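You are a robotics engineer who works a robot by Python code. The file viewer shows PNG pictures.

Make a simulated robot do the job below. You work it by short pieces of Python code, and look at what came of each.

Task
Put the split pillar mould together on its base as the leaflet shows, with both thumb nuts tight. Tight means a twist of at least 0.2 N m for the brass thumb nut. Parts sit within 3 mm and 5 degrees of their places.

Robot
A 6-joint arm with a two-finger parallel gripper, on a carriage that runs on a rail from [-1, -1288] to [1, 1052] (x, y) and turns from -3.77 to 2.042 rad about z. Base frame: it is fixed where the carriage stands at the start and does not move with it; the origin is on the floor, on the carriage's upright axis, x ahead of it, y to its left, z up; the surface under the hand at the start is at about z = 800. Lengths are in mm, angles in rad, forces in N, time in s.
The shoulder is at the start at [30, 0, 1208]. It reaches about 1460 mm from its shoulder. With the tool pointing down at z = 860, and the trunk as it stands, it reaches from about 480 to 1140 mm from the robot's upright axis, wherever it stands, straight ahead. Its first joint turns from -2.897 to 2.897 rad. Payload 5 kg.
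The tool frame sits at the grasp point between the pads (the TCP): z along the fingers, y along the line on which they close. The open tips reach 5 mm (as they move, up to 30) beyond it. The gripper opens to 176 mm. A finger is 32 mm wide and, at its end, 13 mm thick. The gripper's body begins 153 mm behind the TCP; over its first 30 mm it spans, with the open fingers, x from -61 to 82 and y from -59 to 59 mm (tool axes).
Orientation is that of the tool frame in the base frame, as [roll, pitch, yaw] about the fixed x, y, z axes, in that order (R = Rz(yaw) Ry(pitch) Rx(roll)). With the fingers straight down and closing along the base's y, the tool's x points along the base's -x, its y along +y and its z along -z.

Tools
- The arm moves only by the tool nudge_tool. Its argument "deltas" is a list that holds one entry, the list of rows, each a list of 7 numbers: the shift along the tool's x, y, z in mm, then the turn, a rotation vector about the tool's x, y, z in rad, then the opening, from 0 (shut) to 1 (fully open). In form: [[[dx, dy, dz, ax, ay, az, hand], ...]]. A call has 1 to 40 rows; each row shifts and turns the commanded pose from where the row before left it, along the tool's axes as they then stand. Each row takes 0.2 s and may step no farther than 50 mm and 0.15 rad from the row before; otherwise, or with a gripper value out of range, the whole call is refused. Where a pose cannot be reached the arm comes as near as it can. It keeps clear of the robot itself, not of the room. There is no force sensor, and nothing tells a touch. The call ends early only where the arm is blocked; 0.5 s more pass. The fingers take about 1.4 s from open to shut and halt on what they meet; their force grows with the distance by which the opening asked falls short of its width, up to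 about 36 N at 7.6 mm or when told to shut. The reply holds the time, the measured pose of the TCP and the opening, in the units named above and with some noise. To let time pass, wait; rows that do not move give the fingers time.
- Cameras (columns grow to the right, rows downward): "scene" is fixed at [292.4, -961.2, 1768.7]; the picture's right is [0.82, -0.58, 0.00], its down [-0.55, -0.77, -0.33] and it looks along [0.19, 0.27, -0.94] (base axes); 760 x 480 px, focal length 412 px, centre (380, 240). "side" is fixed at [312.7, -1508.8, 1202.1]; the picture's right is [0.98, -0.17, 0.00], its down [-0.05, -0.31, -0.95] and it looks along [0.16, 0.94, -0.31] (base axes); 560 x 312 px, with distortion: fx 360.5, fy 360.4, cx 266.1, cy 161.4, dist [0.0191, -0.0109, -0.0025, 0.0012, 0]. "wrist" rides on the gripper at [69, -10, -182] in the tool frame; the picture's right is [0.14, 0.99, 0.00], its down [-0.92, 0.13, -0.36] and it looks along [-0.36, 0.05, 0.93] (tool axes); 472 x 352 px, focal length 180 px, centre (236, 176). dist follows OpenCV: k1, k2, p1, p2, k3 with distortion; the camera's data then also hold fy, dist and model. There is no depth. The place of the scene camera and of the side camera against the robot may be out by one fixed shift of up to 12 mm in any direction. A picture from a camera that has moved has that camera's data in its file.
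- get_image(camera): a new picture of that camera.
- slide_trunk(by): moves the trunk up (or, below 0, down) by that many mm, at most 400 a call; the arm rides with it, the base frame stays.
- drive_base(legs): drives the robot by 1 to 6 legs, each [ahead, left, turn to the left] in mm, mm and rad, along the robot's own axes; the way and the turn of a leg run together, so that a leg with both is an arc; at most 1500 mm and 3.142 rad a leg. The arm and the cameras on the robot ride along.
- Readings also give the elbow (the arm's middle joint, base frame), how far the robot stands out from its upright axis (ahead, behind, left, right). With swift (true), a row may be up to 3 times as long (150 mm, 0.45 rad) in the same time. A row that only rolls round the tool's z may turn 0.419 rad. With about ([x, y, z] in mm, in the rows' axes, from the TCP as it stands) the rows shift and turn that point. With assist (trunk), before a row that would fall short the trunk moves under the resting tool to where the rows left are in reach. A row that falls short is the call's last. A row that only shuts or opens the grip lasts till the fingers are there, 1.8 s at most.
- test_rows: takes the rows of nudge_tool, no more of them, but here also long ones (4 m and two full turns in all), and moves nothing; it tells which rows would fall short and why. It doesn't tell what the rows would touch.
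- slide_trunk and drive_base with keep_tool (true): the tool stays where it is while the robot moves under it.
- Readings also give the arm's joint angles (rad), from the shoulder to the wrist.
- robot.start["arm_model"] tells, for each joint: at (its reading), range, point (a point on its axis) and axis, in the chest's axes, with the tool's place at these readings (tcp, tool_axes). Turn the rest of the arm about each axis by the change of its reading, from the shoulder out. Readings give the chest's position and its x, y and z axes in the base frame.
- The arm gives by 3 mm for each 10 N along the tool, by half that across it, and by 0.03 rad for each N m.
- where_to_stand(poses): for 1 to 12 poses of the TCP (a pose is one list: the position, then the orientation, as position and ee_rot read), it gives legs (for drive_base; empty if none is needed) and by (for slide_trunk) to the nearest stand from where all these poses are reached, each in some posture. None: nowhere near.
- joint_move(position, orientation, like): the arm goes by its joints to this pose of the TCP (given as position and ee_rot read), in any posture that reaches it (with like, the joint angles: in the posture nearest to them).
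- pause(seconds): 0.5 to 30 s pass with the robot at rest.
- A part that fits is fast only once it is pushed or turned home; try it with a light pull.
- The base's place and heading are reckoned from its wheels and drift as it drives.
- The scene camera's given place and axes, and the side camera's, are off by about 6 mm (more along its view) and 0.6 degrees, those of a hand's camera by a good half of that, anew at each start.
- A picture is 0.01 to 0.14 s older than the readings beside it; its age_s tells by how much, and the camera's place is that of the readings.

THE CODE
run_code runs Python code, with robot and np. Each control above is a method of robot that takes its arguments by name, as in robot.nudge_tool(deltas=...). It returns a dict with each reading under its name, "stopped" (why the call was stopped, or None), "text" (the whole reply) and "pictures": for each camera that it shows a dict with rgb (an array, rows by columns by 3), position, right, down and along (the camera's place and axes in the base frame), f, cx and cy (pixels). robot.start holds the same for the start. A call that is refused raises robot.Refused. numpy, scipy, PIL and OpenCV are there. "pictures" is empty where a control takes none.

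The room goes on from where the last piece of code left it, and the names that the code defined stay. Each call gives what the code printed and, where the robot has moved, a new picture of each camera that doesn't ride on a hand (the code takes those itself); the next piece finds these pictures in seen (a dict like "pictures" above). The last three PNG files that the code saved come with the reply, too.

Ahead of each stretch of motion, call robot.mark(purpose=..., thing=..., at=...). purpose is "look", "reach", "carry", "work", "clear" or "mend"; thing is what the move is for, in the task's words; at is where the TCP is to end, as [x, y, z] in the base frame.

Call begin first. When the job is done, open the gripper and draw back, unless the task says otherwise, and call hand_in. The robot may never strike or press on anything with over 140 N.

Request:
begin()

```text
The code runs in /workdir/runs/start0.
clock: 0.0
position: [529.0, -441.1, 1210.5]
ee_rot: [-3.141, 0.0, -3.141]
width: 176.0
joint angles: [0.724, 0.36, 0.0, 1.885, 0.0, 0.899, -0.724]
elbow: [229.9, -178.8, 1800.7]
trunk travel left (down, up): [-175.0, 175.0]
robot x, y, heading: [-2.9, -1.6, 0.0]
stands out: [600.0, 247.0, 1282.0, 1518.0]
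chest position: [1.2, 0.1, 1208.3]
chest axes: [[1.0, 0.0, 0.0], [0.0, 1.0, 0.0], [0.0, 0.0, 1.0]]
at 0 s; pictures: scene, side
```

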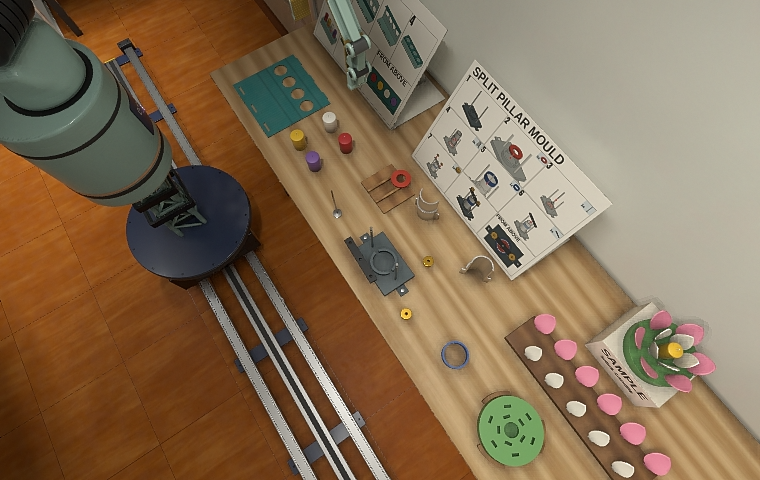

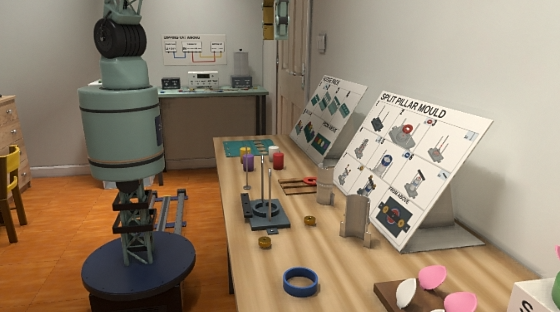

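```python
from PIL import Image
import cv2, os
print(robot.start.keys())
print(robot.start['arm_model'])
print(robot.start['text'])
for k,p in robot.start['pictures'].items():
    print(k,{a:b for a,b in p.items() if a!='rgb'})
def save(rgb,name,box=None,s=1):
    im=Image.fromarray(np.asarray(rgb))
    if box: im=im.crop(box)
    im=im.resize((int(im.width*s),int(im.height*s)),Image.LANCZOS)
    im.save(name)
P=robot.start['pictures']
save(P['scene']['rgb'],'a.png',(400,50,620,290),5)
save(P['side']['rgb'],'b.png',(220,80,500,310),4)
w=robot.get_image(camera='wrist')
print({a:b for a,b in w['pictures']['wrist'].items() if a!='rgb'})
save(w['pictures']['wrist']['rgb'],'c.png',None,2)
```

```text
dict_keys(['stopped', 'text', 'clock', 'position', 'ee_rot', 'width', 'joint angles', 'elbow', 'trunk travel left (down, up)', 'robot x, y, heading', 'stands out', 'chest position', 'chest axes', 'pictures', 'arm_model'])
{'at': [0.72466, 0.35867, 0.0, 1.88461, 0.0, 0.89815, -0.72449], 'range': [[-2.86234, 2.86234], [-1.46608, 2.05949], [0.0, 0.0], [0.03491, 2.56563], [-2.86234, 2.86234], [-2.00713, 2.00713], [-3.00197, 3.00197]], 'point': [[30.0, 0.0, -178.0], [30.0, 0.0, 0.0], [81.2, -45.3, 182.5], [232.3, -179.1, 592.5], [341.5, -275.7, 533.9], [528.8, -441.6, 334.6], [528.8, -441.6, 264.6]], 'axis': [[0.0, 0.0, -1.0], [0.6628, 0.7488, 0.0], [0.0, 0.0, 0.0], [0.6628, 0.7488, 0.0], [0.5857, -0.5185, -0.623], [0.6628, 0.7488, -0.0001], [0.0, -0.0001, -1.0]], 'slides': [False, False, False, False, False, False, False], 'tcp': [528.8, -441.6, 1.6], 'tool_axes': [[-1.0, 0.0, 0.0], [0.0, 1.0, -0.0001], [0.0, -0.0001, -1.0]]}
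clock: 0.0
position: [529.0, -441.1, 1210.5]
ee_rot: [-3.141, 0.0, -3.141]
width: 176.0
joint angles: [0.724, 0.36, 0.0, 1.885, 0.0, 0.899, -0.724]
elbow: [229.9, -178.8, 1800.7]
trunk travel left (down, up): [-175.0, 175.0]
robot x, y, heading: [-2.9, -1.6, 0.0]
stands out: [600.0, 247.0, 1282.0, 1518.0]
chest position: [1.2, 0.1, 1208.3]
chest axes: [[1.0, 0.0, 0.0], [0.0, 1.0, 0.0], [0.0, 0.0, 1.0]]
scene {'position': array([ 292.4, -961.2, 1768.7]), 'right': array([ 0.8156, -0.5787,  0.    ]), 'down': array([-0.5454, -0.7686, -0.3344]), 'along': array([ 0.1935,  0.2727, -0.9424]), 'f': 411.5, 'cx': 380.0, 'cy': 240.0, 'age_s': 0.025}
wrist {'position': array([ 460.5, -451.3, 1391.5]), 'right': array([-1.379e-01,  9.904e-01,  8.000e-04]), 'down': array([0.9229, 0.1281, 0.3631]), 'along': array([ 0.3595,  0.0509, -0.9317]), 'f': 179.7, 'cx': 236.0, 'cy': 176.0, 'age_s': 0.042}
side {'position': array([  312.7, -1508.8,  1202.1]), 'right': array([ 0.9849, -0.1731,  0.    ]), 'down': array([-0.0542, -0.3083, -0.9497]), 'along': array([ 0.1644,  0.9354, -0.3131]), 'f': 360.5, 'cx': 266.1, 'cy': 161.4, 'fy': 360.4, 'dist': array([ 0.0191, -0.0109, -0.0025,  0.0012,  0.    ]), 'model': 'radial', 'age_s': 0.031}
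{'position': array([ 460.5, -451.3, 1391.5]), 'right': array([-1.379e-01,  9.904e-01,  8.000e-04]), 'down': array([0.9229, 0.1281, 0.3631]), 'along': array([ 0.3595,  0.0509, -0.9317]), 'f': 179.7, 'cx': 236.0, 'cy': 176.0, 'age_s': 0.042}
at 0 s; pictures: a.png, b.png, c.png
```

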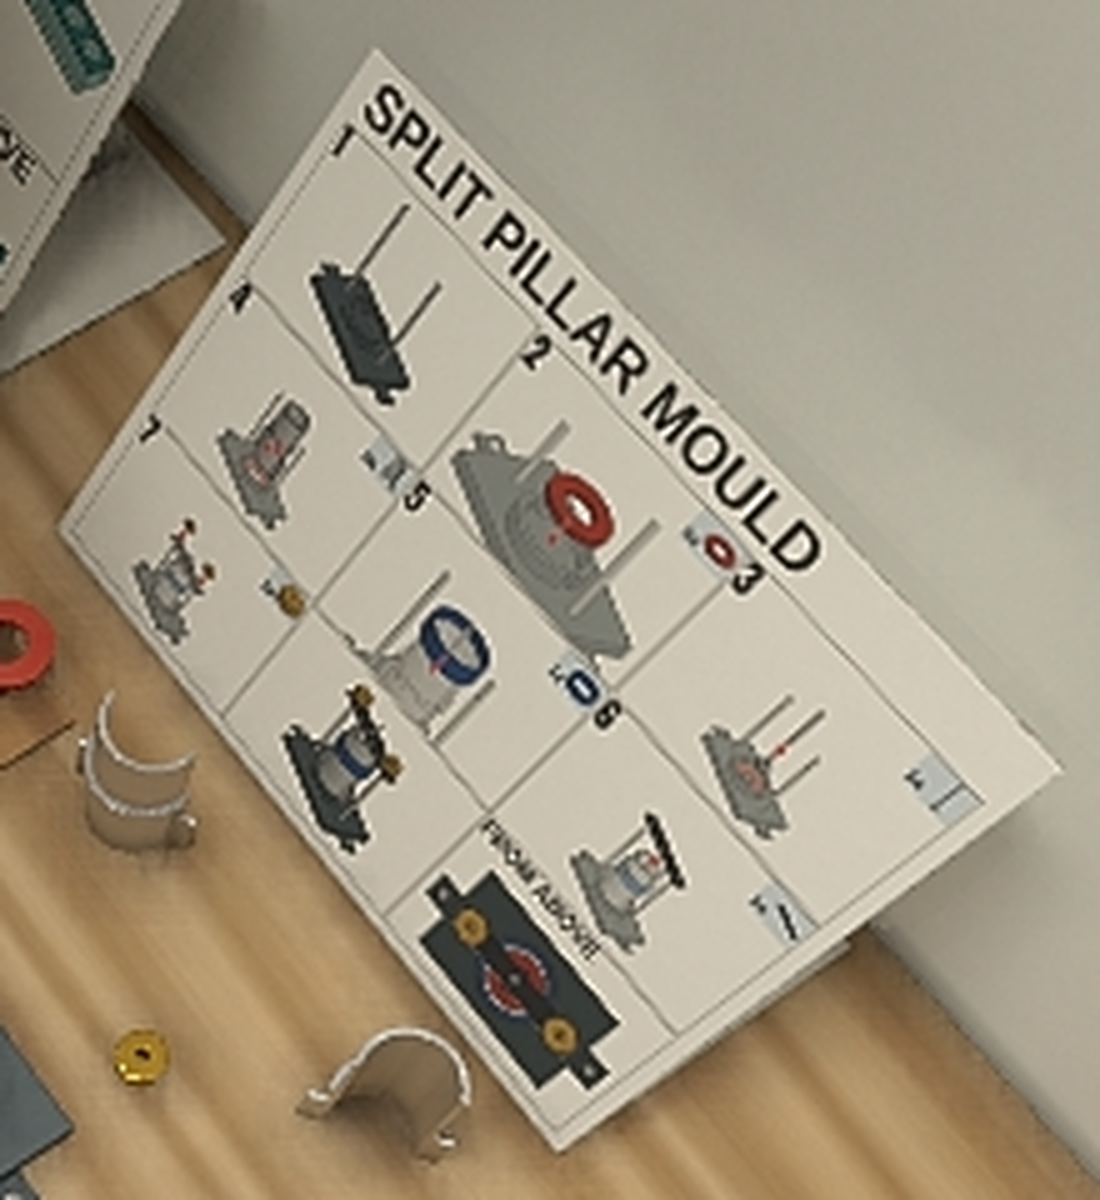

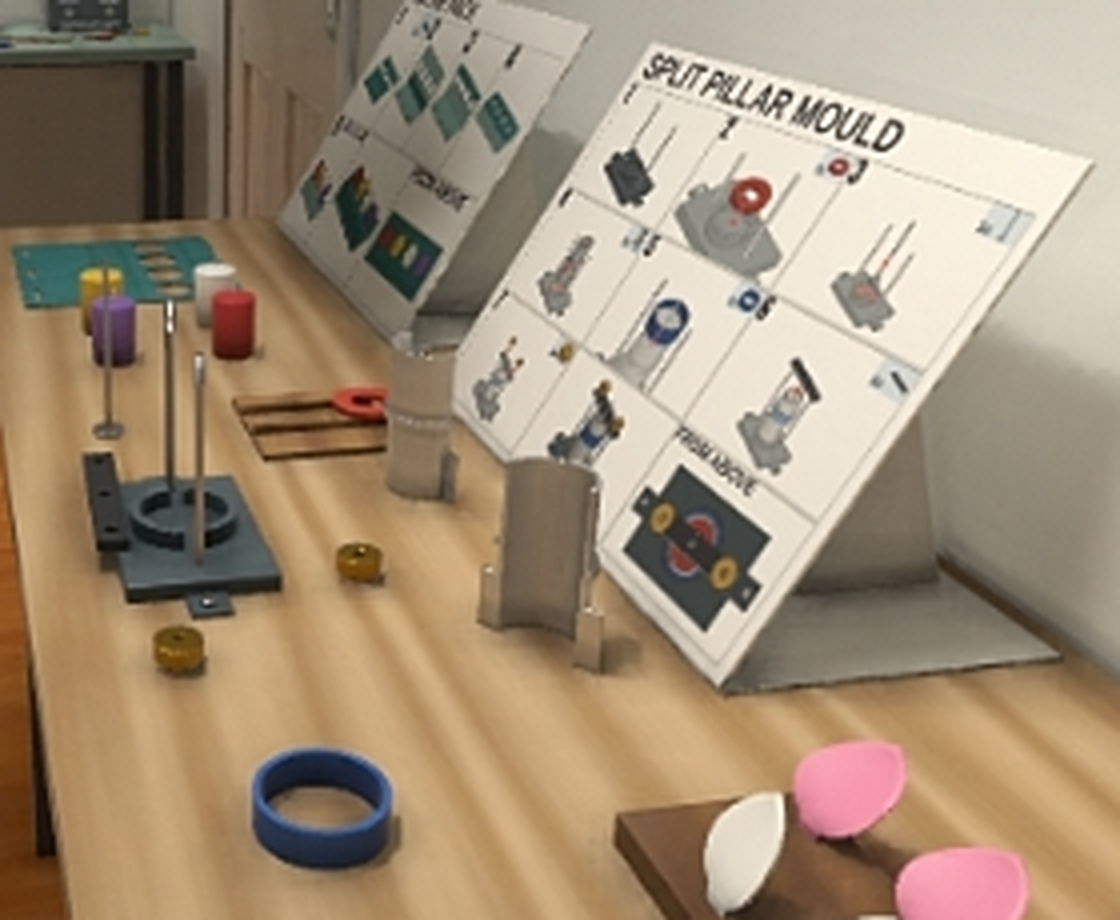

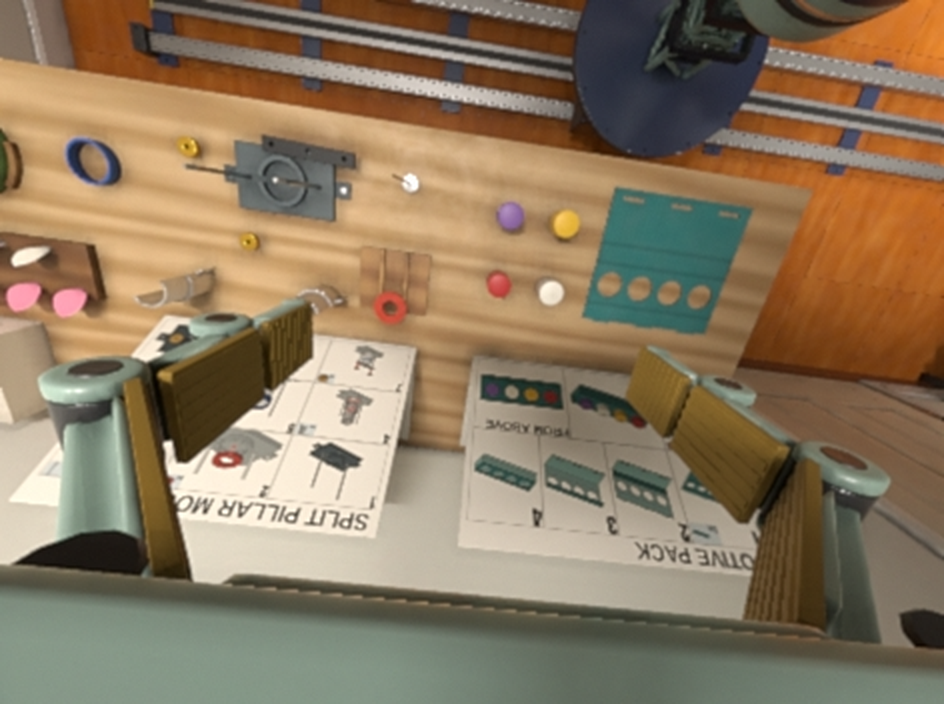

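```python
def avg(cam,n=8):
    ims=[];p=None
    for i in range(n):
        r=robot.get_image(camera=cam); p=r['pictures'][cam]; ims.append(np.asarray(p['rgb']).astype(float))
    p=dict(p); p['rgb']=np.clip(np.mean(ims,0),0,255).round().astype(np.uint8); p['std']=np.std(ims,0).mean()
    return p
S0=avg('scene',12); D0=avg('side',12); W0=avg('wrist',8)
print(S0['std'],D0['std'],W0['std'], robot.get_image(camera='wrist')['text'])
src=np.float32([[400+375/5,50+47/5],[400+1063/5,50+770/5],[400+558/5,50+1150/5],[400+57/5,50+528/5]])-0.5
dst=np.float32([[0,0],[1400,0],[1400,1200],[0,1200]])
H=cv2.getPerspectiveTransform(src,dst)
Image.fromarray(cv2.warpPerspective(S0['rgb'],H,(1400,1200),flags=cv2.INTER_LANCZOS4)).save('a.png')
save(S0['rgb'],'b.png',(320,150,510,380),6)
save(D0['rgb'],'c.png',(230,140,390,305),8)
```

```text
0.7157585913401071 0.7591622520655826 3.18698201068395 taken
at 0 s; pictures: a.png, b.png, c.png
```

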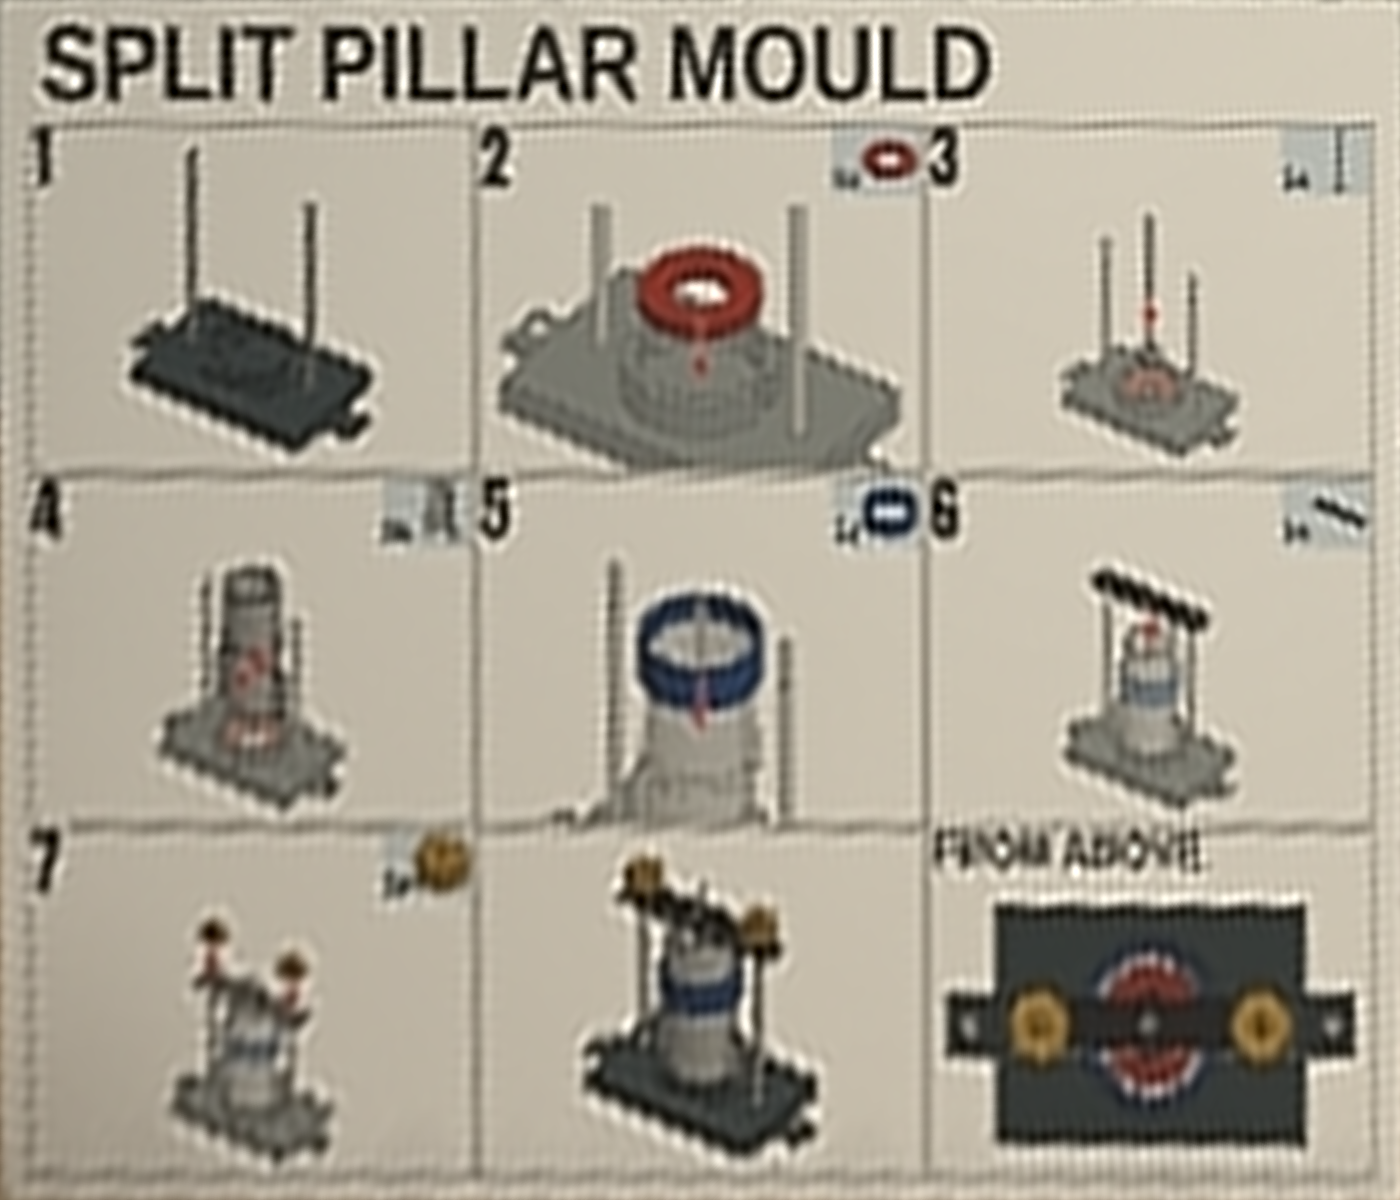

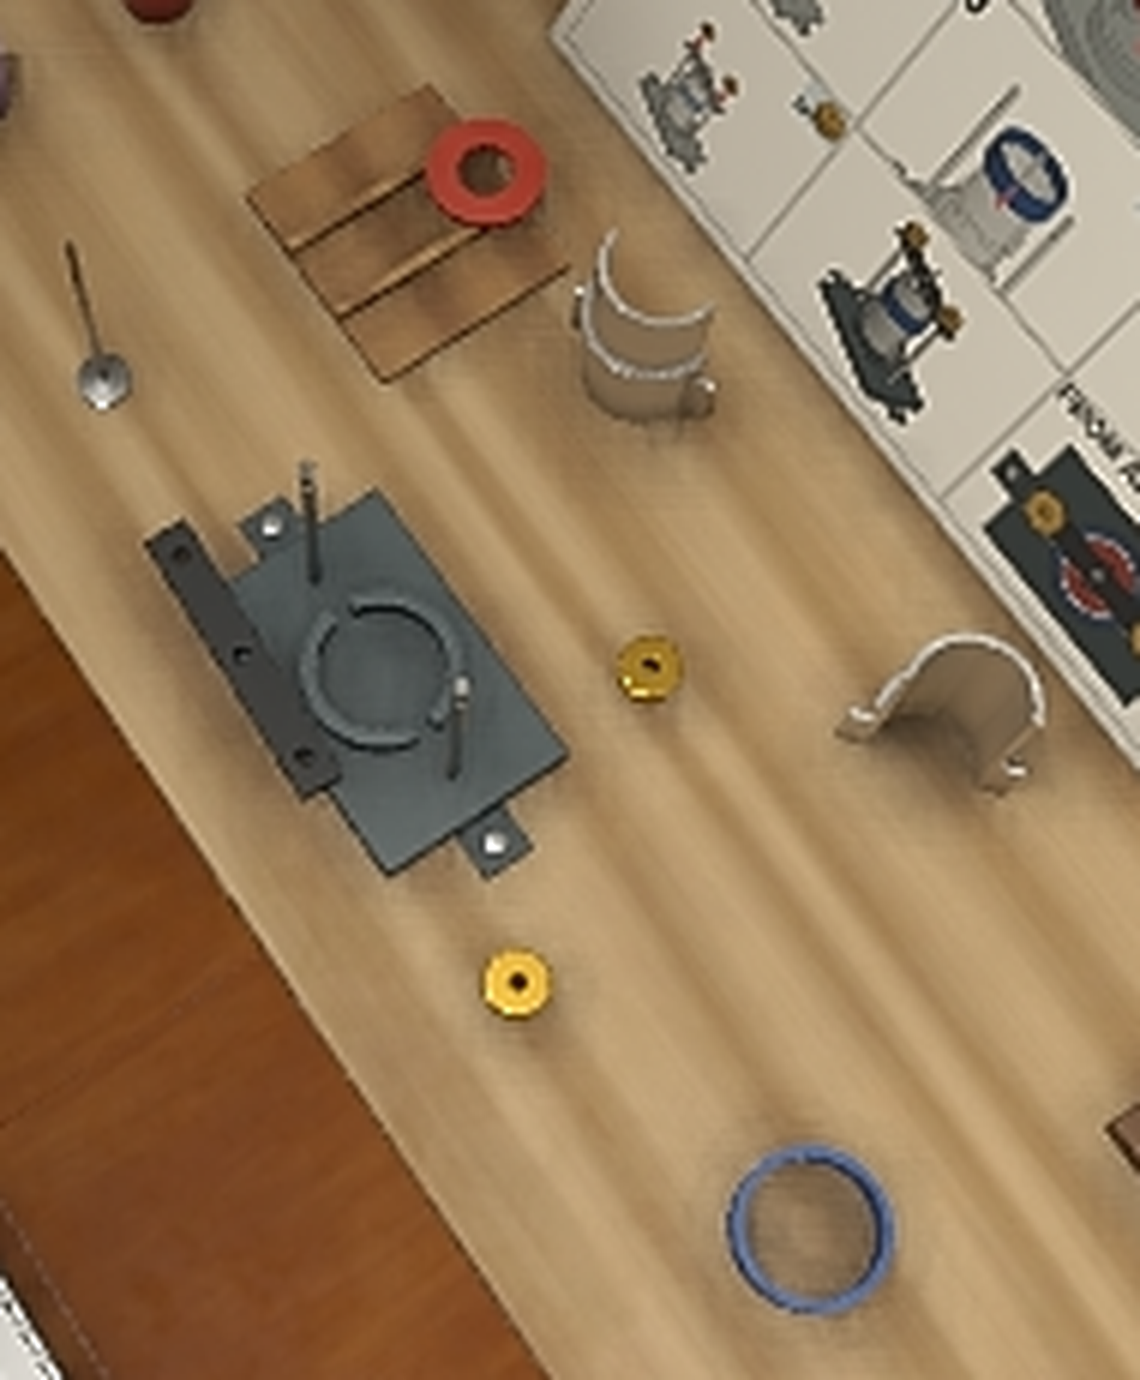

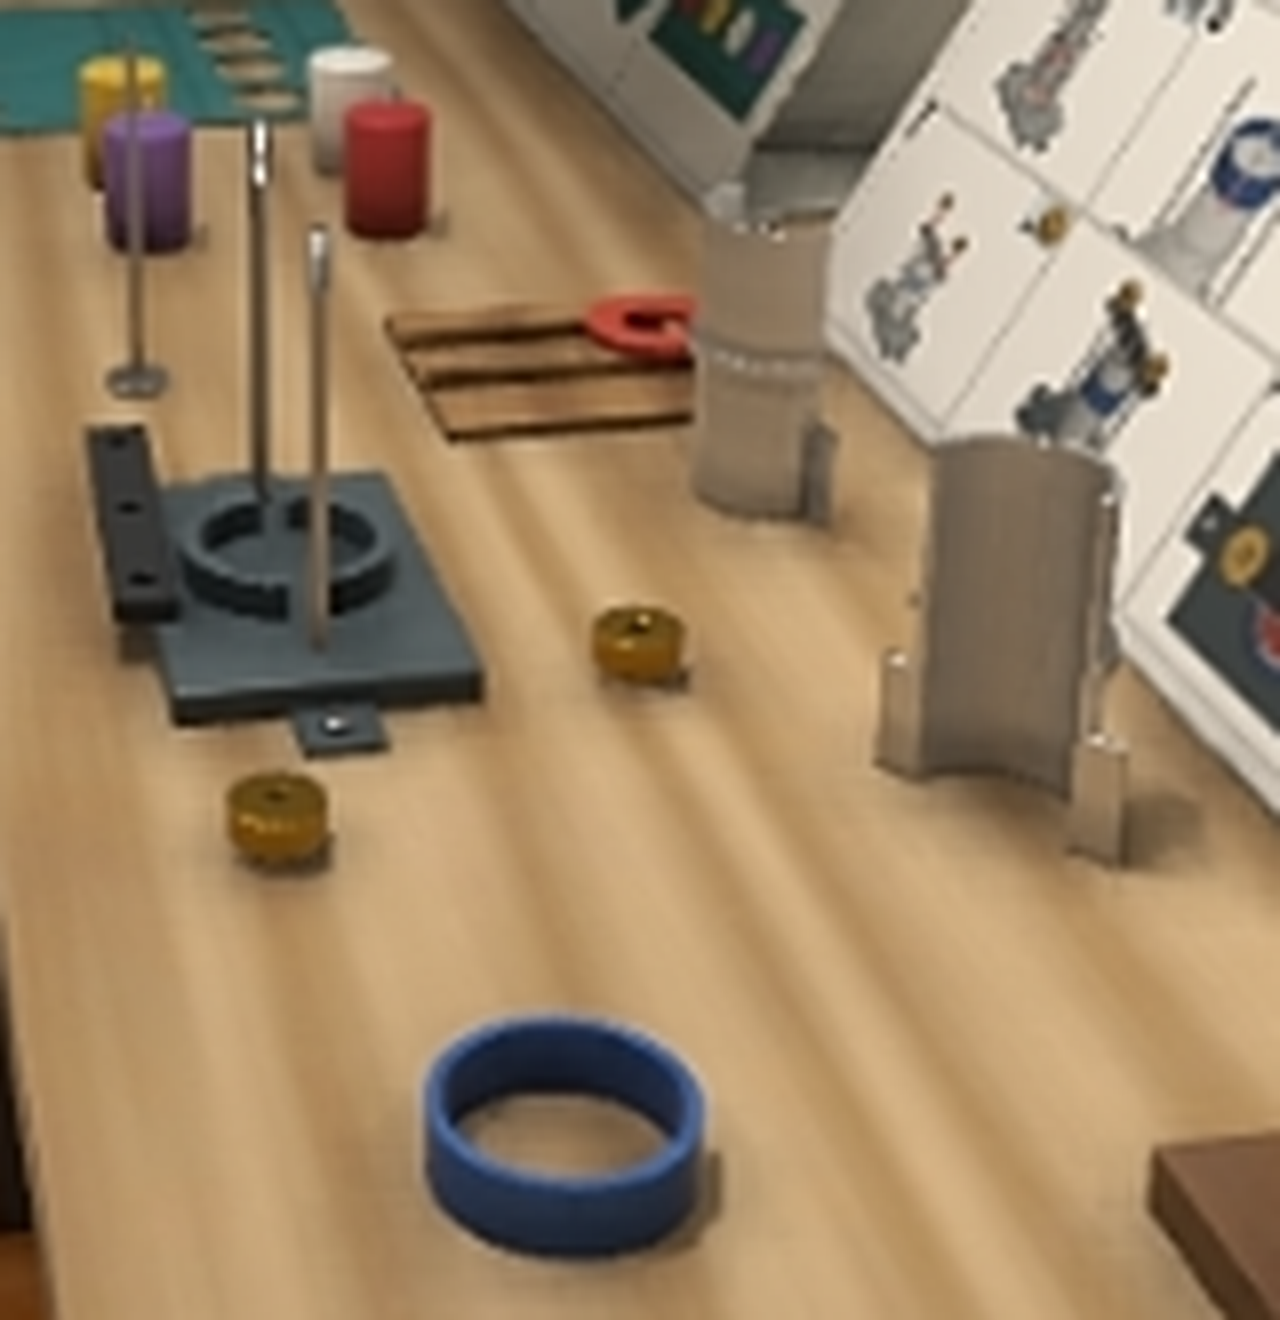

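```python
from PIL import ImageDraw
from scipy.spatial.transform import Rotation as Rot
from scipy.optimize import least_squares
def zoom(p,name,box,s,grid=10,pts=None,gain=1.0,gamma=1.0):
    rgb=p['rgb'] if isinstance(p,dict) else p
    a=np.clip((np.asarray(rgb)/255.)**gamma*gain*255,0,255).astype(np.uint8)
    im=Image.fromarray(a).crop(box); im=im.resize((int(im.width*s),int(im.height*s)),Image.BICUBIC)
    d=ImageDraw.Draw(im)
    if grid:
        for x in range((box[0]//grid+1)*grid,box[2],grid):
            X=(x-box[0])*s; d.line([(X,0),(X,8)],fill=(255,255,255)); d.text((X+2,8),str(x),fill=(255,255,255))
        for y in range((box[1]//grid+1)*grid,box[3],grid):
            Y=(y-box[1])*s; d.line([(0,Y),(8,Y)],fill=(255,255,255)); d.text((10,Y-5),str(y),fill=(255,255,255))
    if pts is not None:
        for q in pts:
            X=(q[0]-box[0])*s;Y=(q[1]-box[1])*s
            d.ellipse([X-1.5,Y-1.5,X+1.5,Y+1.5],fill=(0,255,0))
    im.save(name)
# pixel coords: continuous, (0,0) = top-left corner of the first pixel
def proj(p,X):
    X=np.atleast_2d(np.asarray(X,float))-p['position']
    x=X@p['right'];y=X@p['down'];z=X@p['along']
    x=x/z;y=y/z
    if 'dist' in p:
        k1,k2,p1,p2,k3=p['dist'];r2=x*x+y*y;k=1+k1*r2+k2*r2**2+k3*r2**3
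        x,y=x*k+2*p1*x*y+p2*(r2+2*x*x),y*k+p1*(r2+2*y*y)+2*p2*x*y
    return np.c_[p['cx']+p['f']*x,p['cy']+p.get('fy',p['f'])*y]
def ray(p,u,v):
    x=(u-p['cx'])/p['f'];y=(v-p['cy'])/p.get('fy',p['f'])
    if 'dist' in p:
        x,y=cv2.undistortPoints(np.array([[[x,y]]],float),np.eye(3),np.array(p['dist'],float))[0,0]
    d=p['along']+x*p['right']+y*p['down']; return d/np.linalg.norm(d)
def onz(p,u,v,z):
    d=ray(p,u,v); return p['position']+d*(z-p['position'][2])/d[2]
def tri(obs):
    A=np.zeros((3,3));b=np.zeros(3)
    for p,(u,v) in obs:
        d=ray(p,u,v);M=np.eye(3)-np.outer(d,d);A+=M;b+=M@p['position']
    X=np.linalg.solve(A,b)
    return X,[np.round(proj(p,X)[0]-uv,2) for p,uv in obs]
np.set_printoptions(precision=2,suppress=True,linewidth=150)
zoom(W0,'a.png',(20,50,230,170),7)
zoom(S0,'b.png',(330,215,440,325),11)
zoom(D0,'c.png',(235,145,325,255),11)
```

```text
at 0 s; pictures: a.png, b.png, c.png
```

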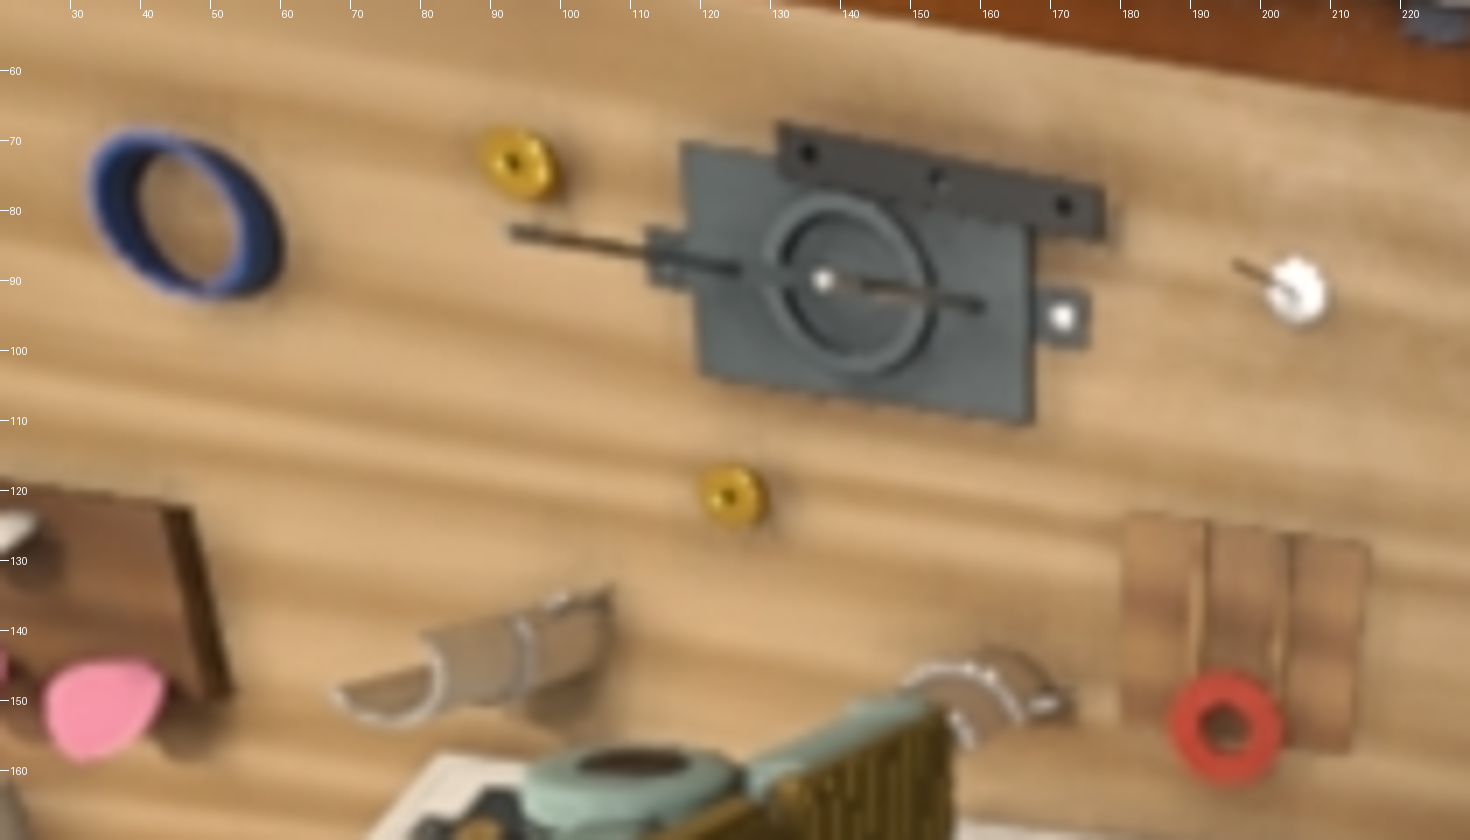

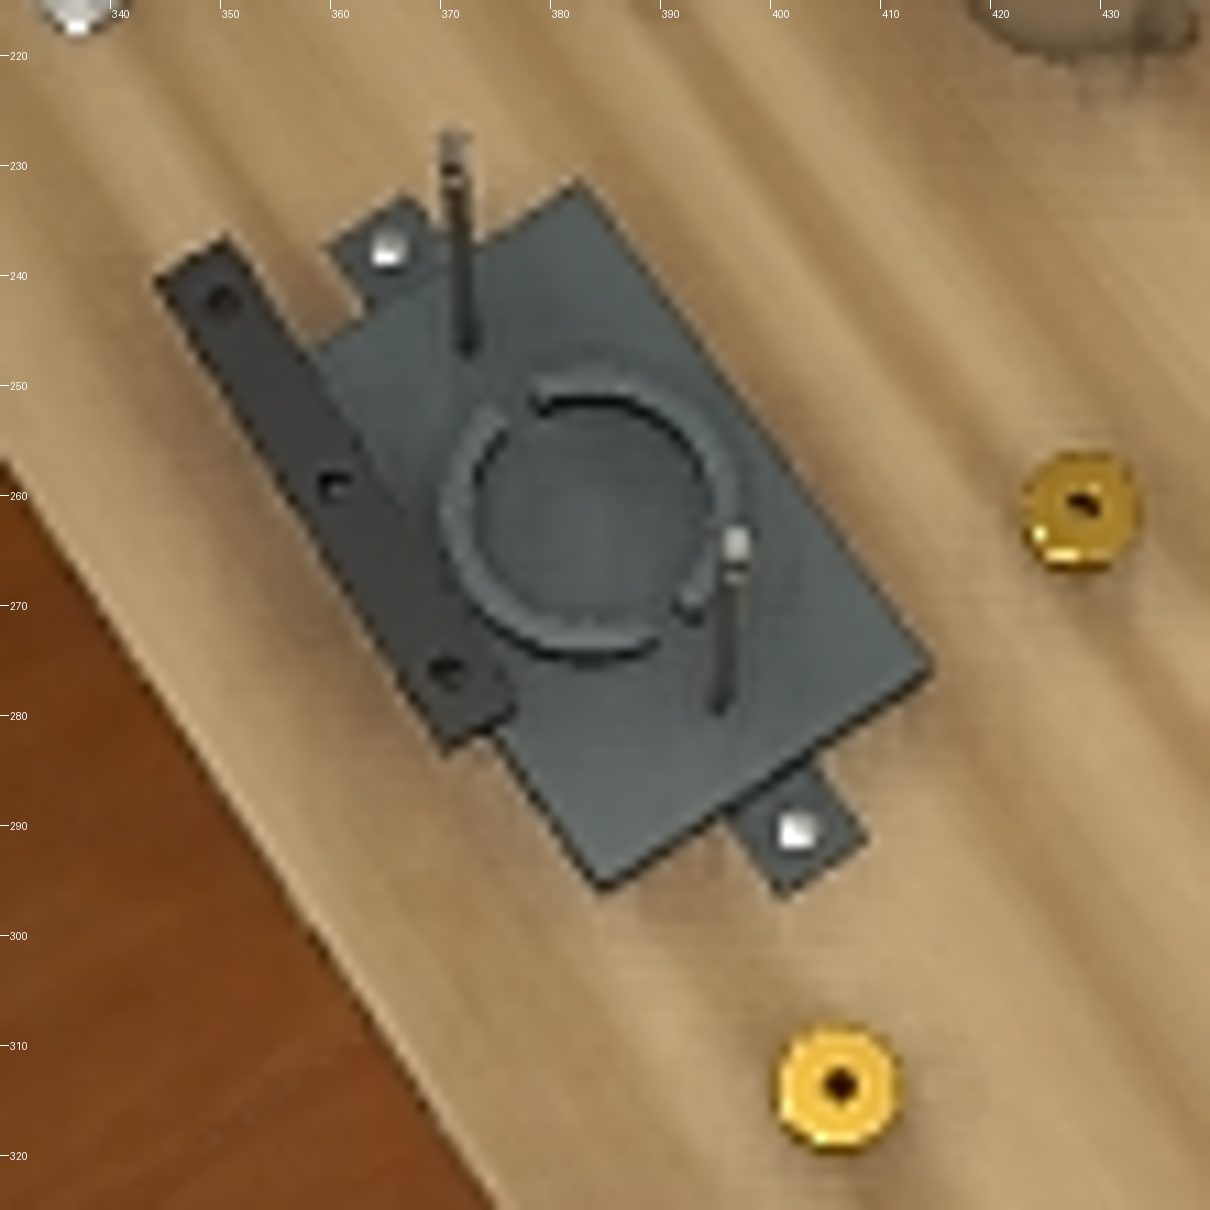

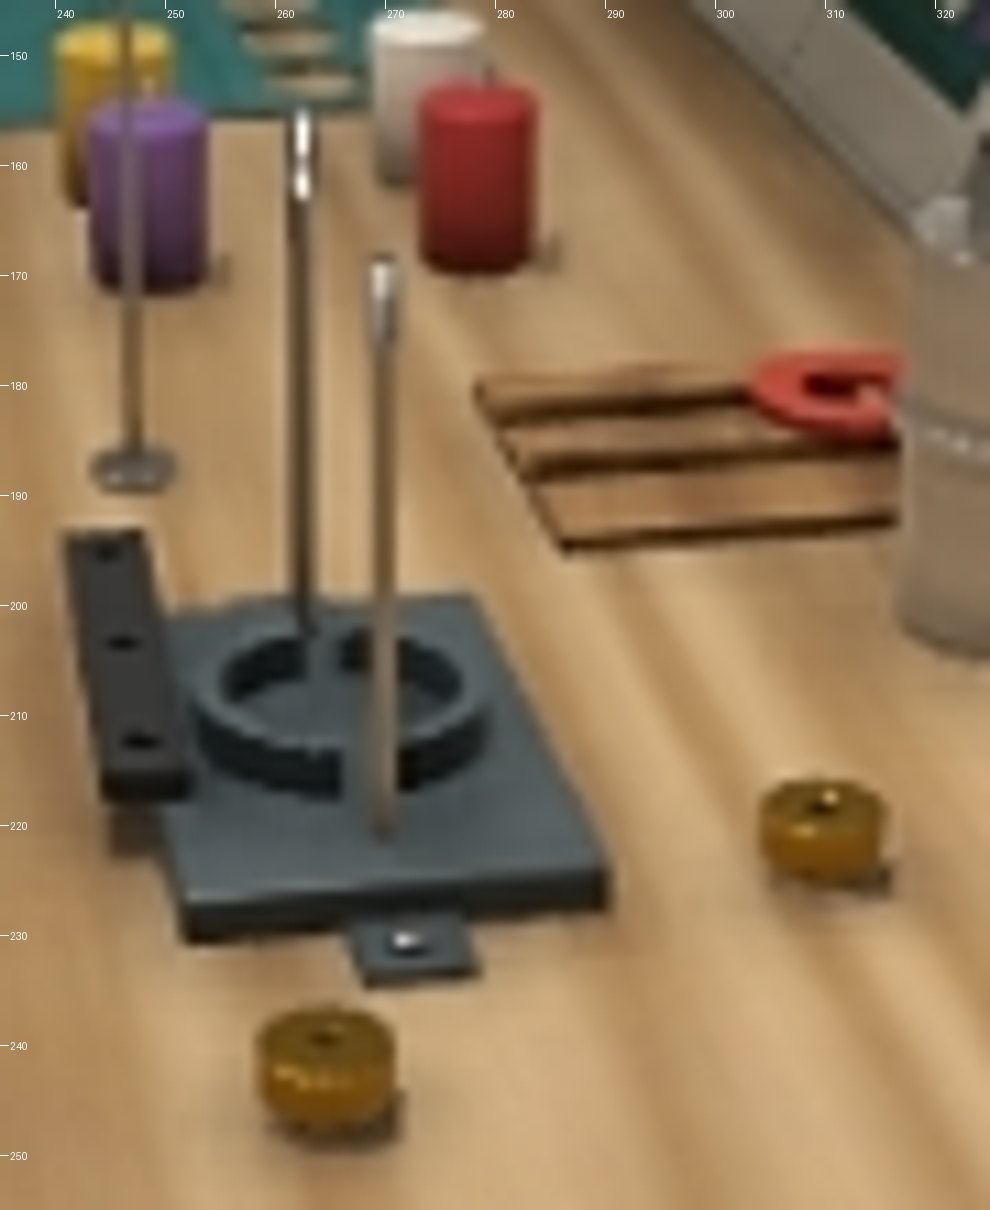

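```python
OB={
'screwP':{'S':(365.2,237.5),'W':(171.7,95.1)},
'screwM':{'S':(402.45,290.45),'D':(271.9,230.5)},
'cPP':{'S':(382.5,231.1),'D':(278.1,199.2),'W':(167.2,110.6)},
'cPM':{'S':(415.0,275.5),'D':(290.5,223.9),'W':(120,103.6)},
'cMM':{'S':(384.8,295.5),'D':(251.5,227.1),'W':(117.3,70.1)},
'rodPb':{'S':(372.45,246.8),'D':(262.7,202.5),'W':(160.3,93.7)},
'rodPt':{'S':(371.1,227.5),'D':(262.5,154.8),'W':(137.6,89.9)},
'rodMb':{'S':(395.5,279.3),'D':(269.7,221.2),'W':(125.4,88.6)},
'rodMt':{'S':(396.9,263.9),'D':(269.7,168.4),'W':(93.1,83.1)},
'nutA':{'S':(428.4,260.7),'D':(309.8,218.0),'W':(124.1,120.9)},
'nutB':{'S':(406.4,313.5),'D':(264.5,239.5),'W':(93.4,73.1)},
'barP':{'S':(350.2,242.2),'D':(244.7,195.1),'W':(172,79.4)},
'barC':{'S':(360.3,259.1),'D':(246.1,203.4),'W':(153.7,75.4)},
'barM':{'S':(370.6,276.2),'D':(247.8,212.4),'W':(135.6,71.9)},
}
CAM={'S':S0,'D':D0,'W':W0}
for k,o in OB.items():
    X,e=tri([(CAM[c],uv) for c,uv in o.items()]); print(k,X,*e)
zoom(S0,'a.png',(320,155,450,230),10)
zoom(S0,'b.png',(430,240,510,380),8)
zoom(D0,'c.png',(275,155,385,305),8)
```

```text
screwP [ 461.55 -650.35  792.19] [-1.82  0.66] [-0.48  1.59]
screwM [ 453.06 -817.63  810.74] [-2.17  1.3 ] [ 2.68 -0.46]
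cPP [ 501.61 -661.13  809.09] [-3.71 -0.66] [2.97 0.87] [-1.52 -0.47]
cPM [ 500.35 -800.46  810.16] [-3.08 -0.67] [3.09 0.91] [-1.45 -0.73]
cMM [ 411.92 -799.23  810.09] [-3.21 -0.02] [3.35 0.76] [-1.34 -0.71]
rodPb [ 457.11 -680.86  811.54] [-3.81 -0.78] [2.98 1.09] [-1.76 -0.53]
rodPt [ 456.89 -681.37  939.84] [-3.96 -0.28] [3.1  0.93] [-1.95 -0.62]
rodMb [ 456.4  -780.98  810.6 ] [-3.17 -0.64] [3.19 1.01] [-1.56 -0.89]
rodMt [ 455.76 -780.1   938.9 ] [-3.34 -0.44] [3.16 1.03] [-2.09 -1.05]
nutA [ 548.44 -789.91  815.2 ] [-3.02 -1.03] [3.   0.98] [-1.51 -0.79]
nutB [ 428.98 -863.67  814.52] [-2.65 -0.2 ] [3.   0.76] [-1.27 -0.74]
barP [ 416.24 -643.46  820.05] [-4.14  0.04] [3.19 0.73] [-1.49 -0.2 ]
barC [ 413.   -694.    819.73] [-3.68  0.09] [3.06 0.69] [-1.35 -0.28]
barM [ 410.39 -743.55  819.3 ] [-3.12 -0.04] [2.97 0.72] [-1.26 -0.6 ]
at 0 s; pictures: a.png, b.png, c.png
```

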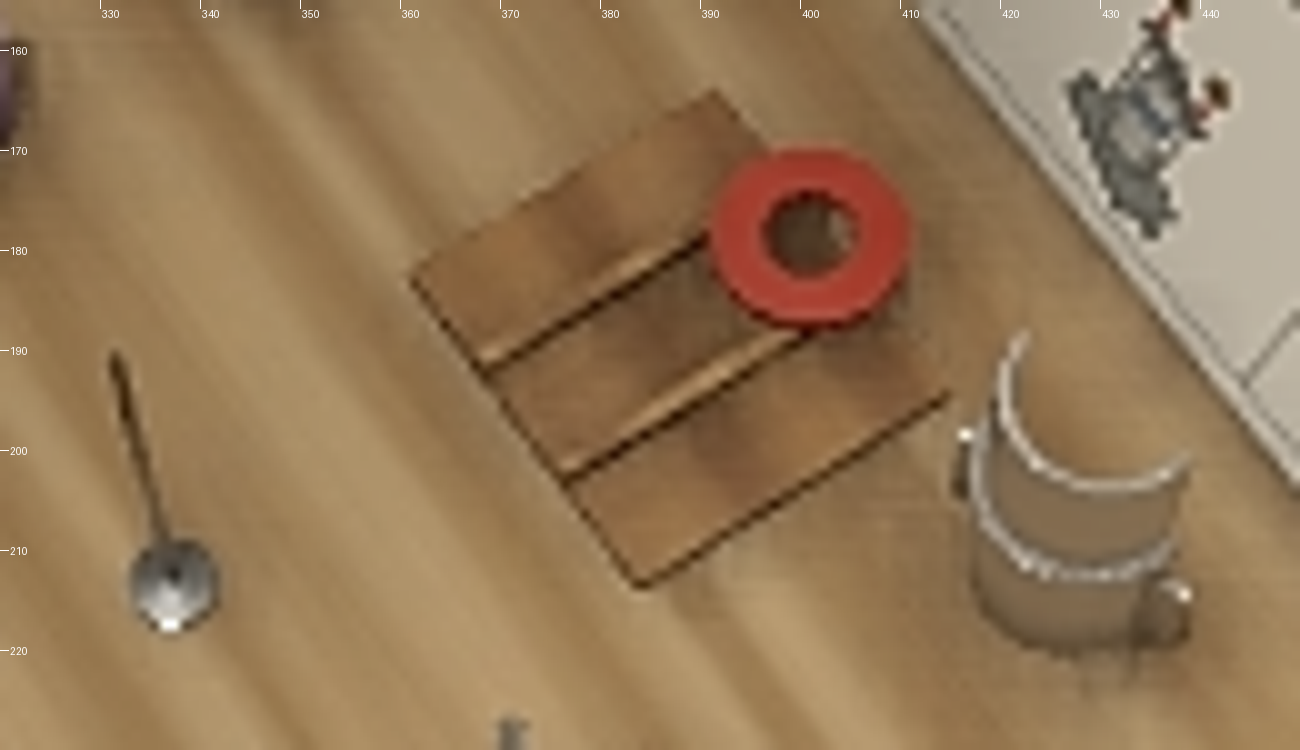

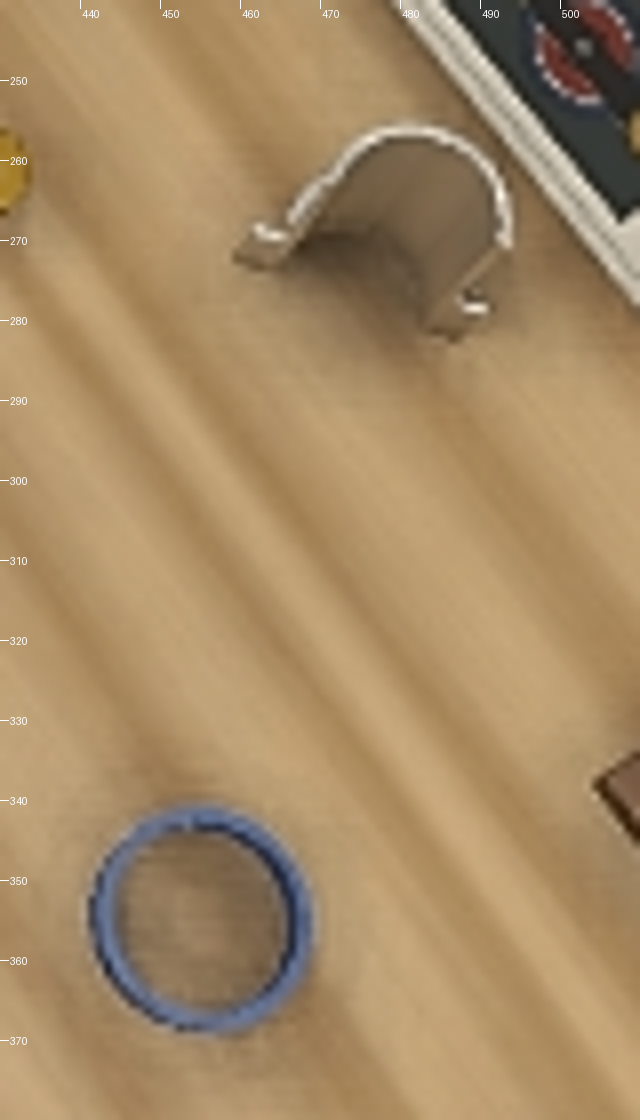

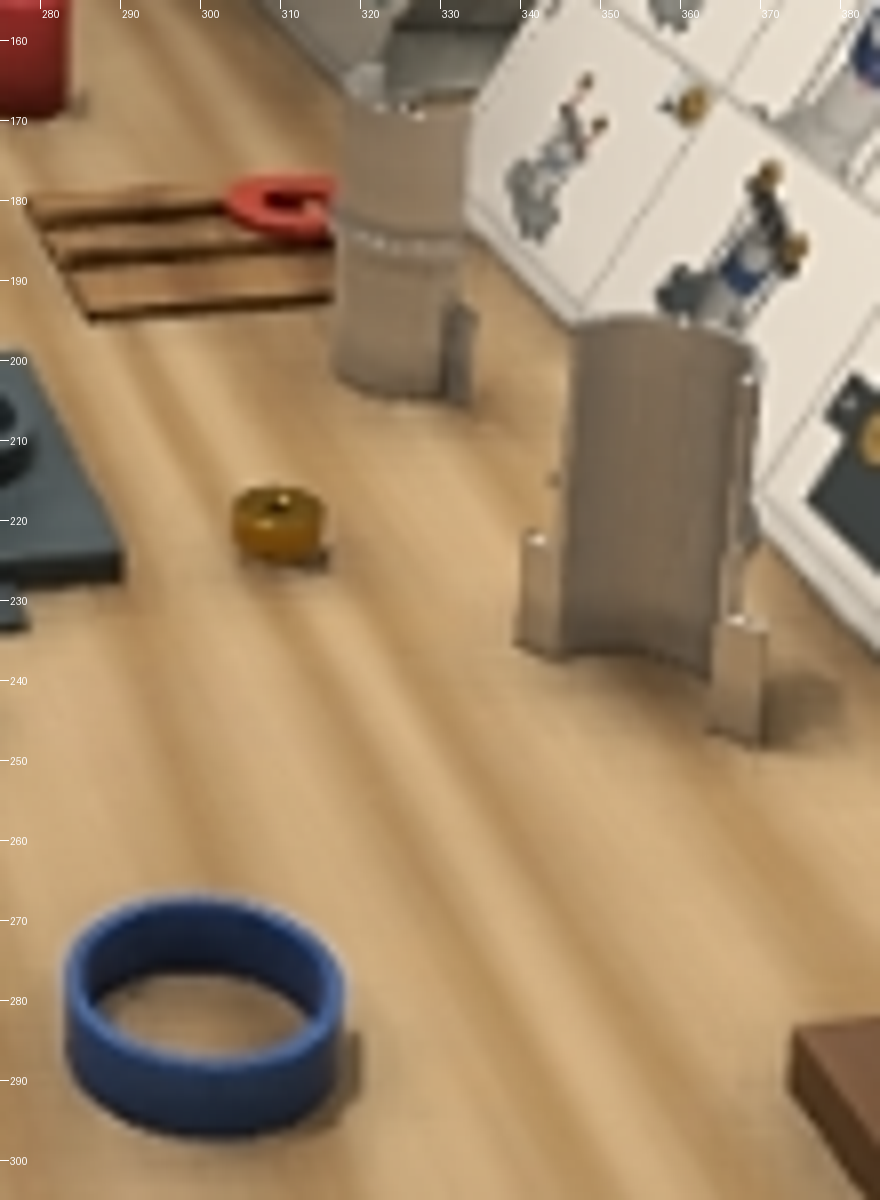

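```python
OB.update({
'pinT':{'S':(331.4,190.2),'W':(196.4,87.6)},
'pinF':{'S':(337.3,213.3),'D':(247.1,187.5),'W':(205.3,91.6)},
'gas':{'S':(401.0,178.4),'D':(310.7,179.9),'W':(195,154)},
'rkMP':{'S':(361,183.2),'D':(278.4,179.8),'W':(215.4,127.3)},
'rkMM':{'S':(384.1,213.4),'D':(286.3,194.2),'W':(181,123.3)},
'rkPM':{'S':(415.2,194.3),'W':(180.1,153.1)},
'rkPP':{'S':(391.6,164),'W':(212.9,157.4)},
'col':{'S':(455.4,354.4),'D':(300.6,277.3)},
})
for k in ['pinT','pinF','gas','rkMP','rkMM','rkPM','rkPP','col']:
    X,e=tri([(CAM[c],uv) for c,uv in OB[k].items()]); print(k,X,*e)
rs=[robot.get_image(camera='wrist') for i in range(5)]
print(rs[0].keys())
for r in rs: print(r['pictures']['wrist']['position'],r['pictures']['wrist']['along']*1000,r.get('position'))
for P_ in [[590,-580,830],[640,-870,900],[465,-990,830],[456,-731,1050],[430,-864,830],[456,-781,960]]:
    for yaw in [np.pi,np.pi/2,-np.pi/2]:
        print(P_,round(yaw,2),robot.where_to_stand(poses=[P_+[np.pi,0,yaw]])['text'].replace('\n',' | '))
zoom(D0,'a.png',(240,0,320,60),12)
zoom(S0,'b.png',(310,0,400,100),11)
zoom(W0,'c.png',(0,120,472,352),3,grid=20)
```

```text
pinT [ 439.55 -551.09  920.93] [-2.8   0.74] [-1.05  2.74]
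pinF [ 434.36 -551.96  802.72] [-4.77 -0.33] [3.13 0.81] [-1.79  0.01]
gas [ 621.1  -569.43  820.15] [-5.01 -1.49] [3.93 0.87] [-1.95 -0.88]
rkMP [ 533.18 -513.94  804.23] [-4.85 -1.46] [2.54 1.14] [-2.26  0.1 ]
rkMM [ 533.87 -620.9   803.33] [-4.1  -1.02] [3.12 0.98] [-1.72 -0.53]
rkPM [ 642.92 -623.53  777.99] [-1.16  0.76] [-0.21  1.03]
rkPP [ 646.53 -509.56  770.13] [-1.62  1.04] [-0.34  1.44]
col [  464.36 -1003.75   821.2 ] [-1.22  0.67] [ 1.79 -0.31]
dict_keys(['stopped', 'text', 'taken', 'pictures'])
[ 460.5 -451.3 1391.5] [ 359.5   50.9 -931.7] None
[ 460.5 -451.3 1391.5] [ 359.5   50.9 -931.7] None
[ 460.5 -451.3 1391.5] [ 359.5   50.9 -931.7] None
[ 460.5 -451.3 1391.5] [ 359.5   50.9 -931.7] None
[ 460.5 -451.3 1391.5] [ 359.5   50.9 -931.7] None
[590, -580, 830] 3.14 legs: [] | by: 0.0
[590, -580, 830] 1.57 legs: [] | by: 0.0
[590, -580, 830] -1.57 legs: [] | by: 0.0
[640, -870, 900] 3.14 legs: [[-0.2, -225.7, 0.0]] | by: 0.0
[640, -870, 900] 1.57 legs: [[-0.2, -225.7, 0.0]] | by: 0.0
[640, -870, 900] -1.57 legs: [[-0.2, -225.7, 0.0]] | by: 0.0
[465, -990, 830] 3.14 legs: [[-0.2, -225.7, 0.0]] | by: 0.0
[465, -990, 830] 1.57 legs: [[-0.2, -225.7, 0.0]] | by: 0.0
[465, -990, 830] -1.57 legs: [[-0.2, -225.7, 0.0]] | by: 0.0
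[456, -731, 1050] 3.14 legs: [] | by: 0.0
[456, -731, 1050] 1.57 legs: [] | by: 0.0
[456, -731, 1050] -1.57 legs: [] | by: 0.0
[430, -864, 830] 3.14 legs: [[-0.1, -75.7, 0.0]] | by: 0.0
[430, -864, 830] 1.57 legs: [[-0.1, -75.7, 0.0]] | by: 0.0
[430, -864, 830] -1.57 legs: [[-0.1, -75.7, 0.0]] | by: 0.0
[456, -781, 960] 3.14 legs: [] | by: 0.0
[456, -781, 960] 1.57 legs: [] | by: 0.0
[456, -781, 960] -1.57 legs: [] | by: 0.0
at 0 s; pictures: scene, side, a.png, b.png, c.png
```

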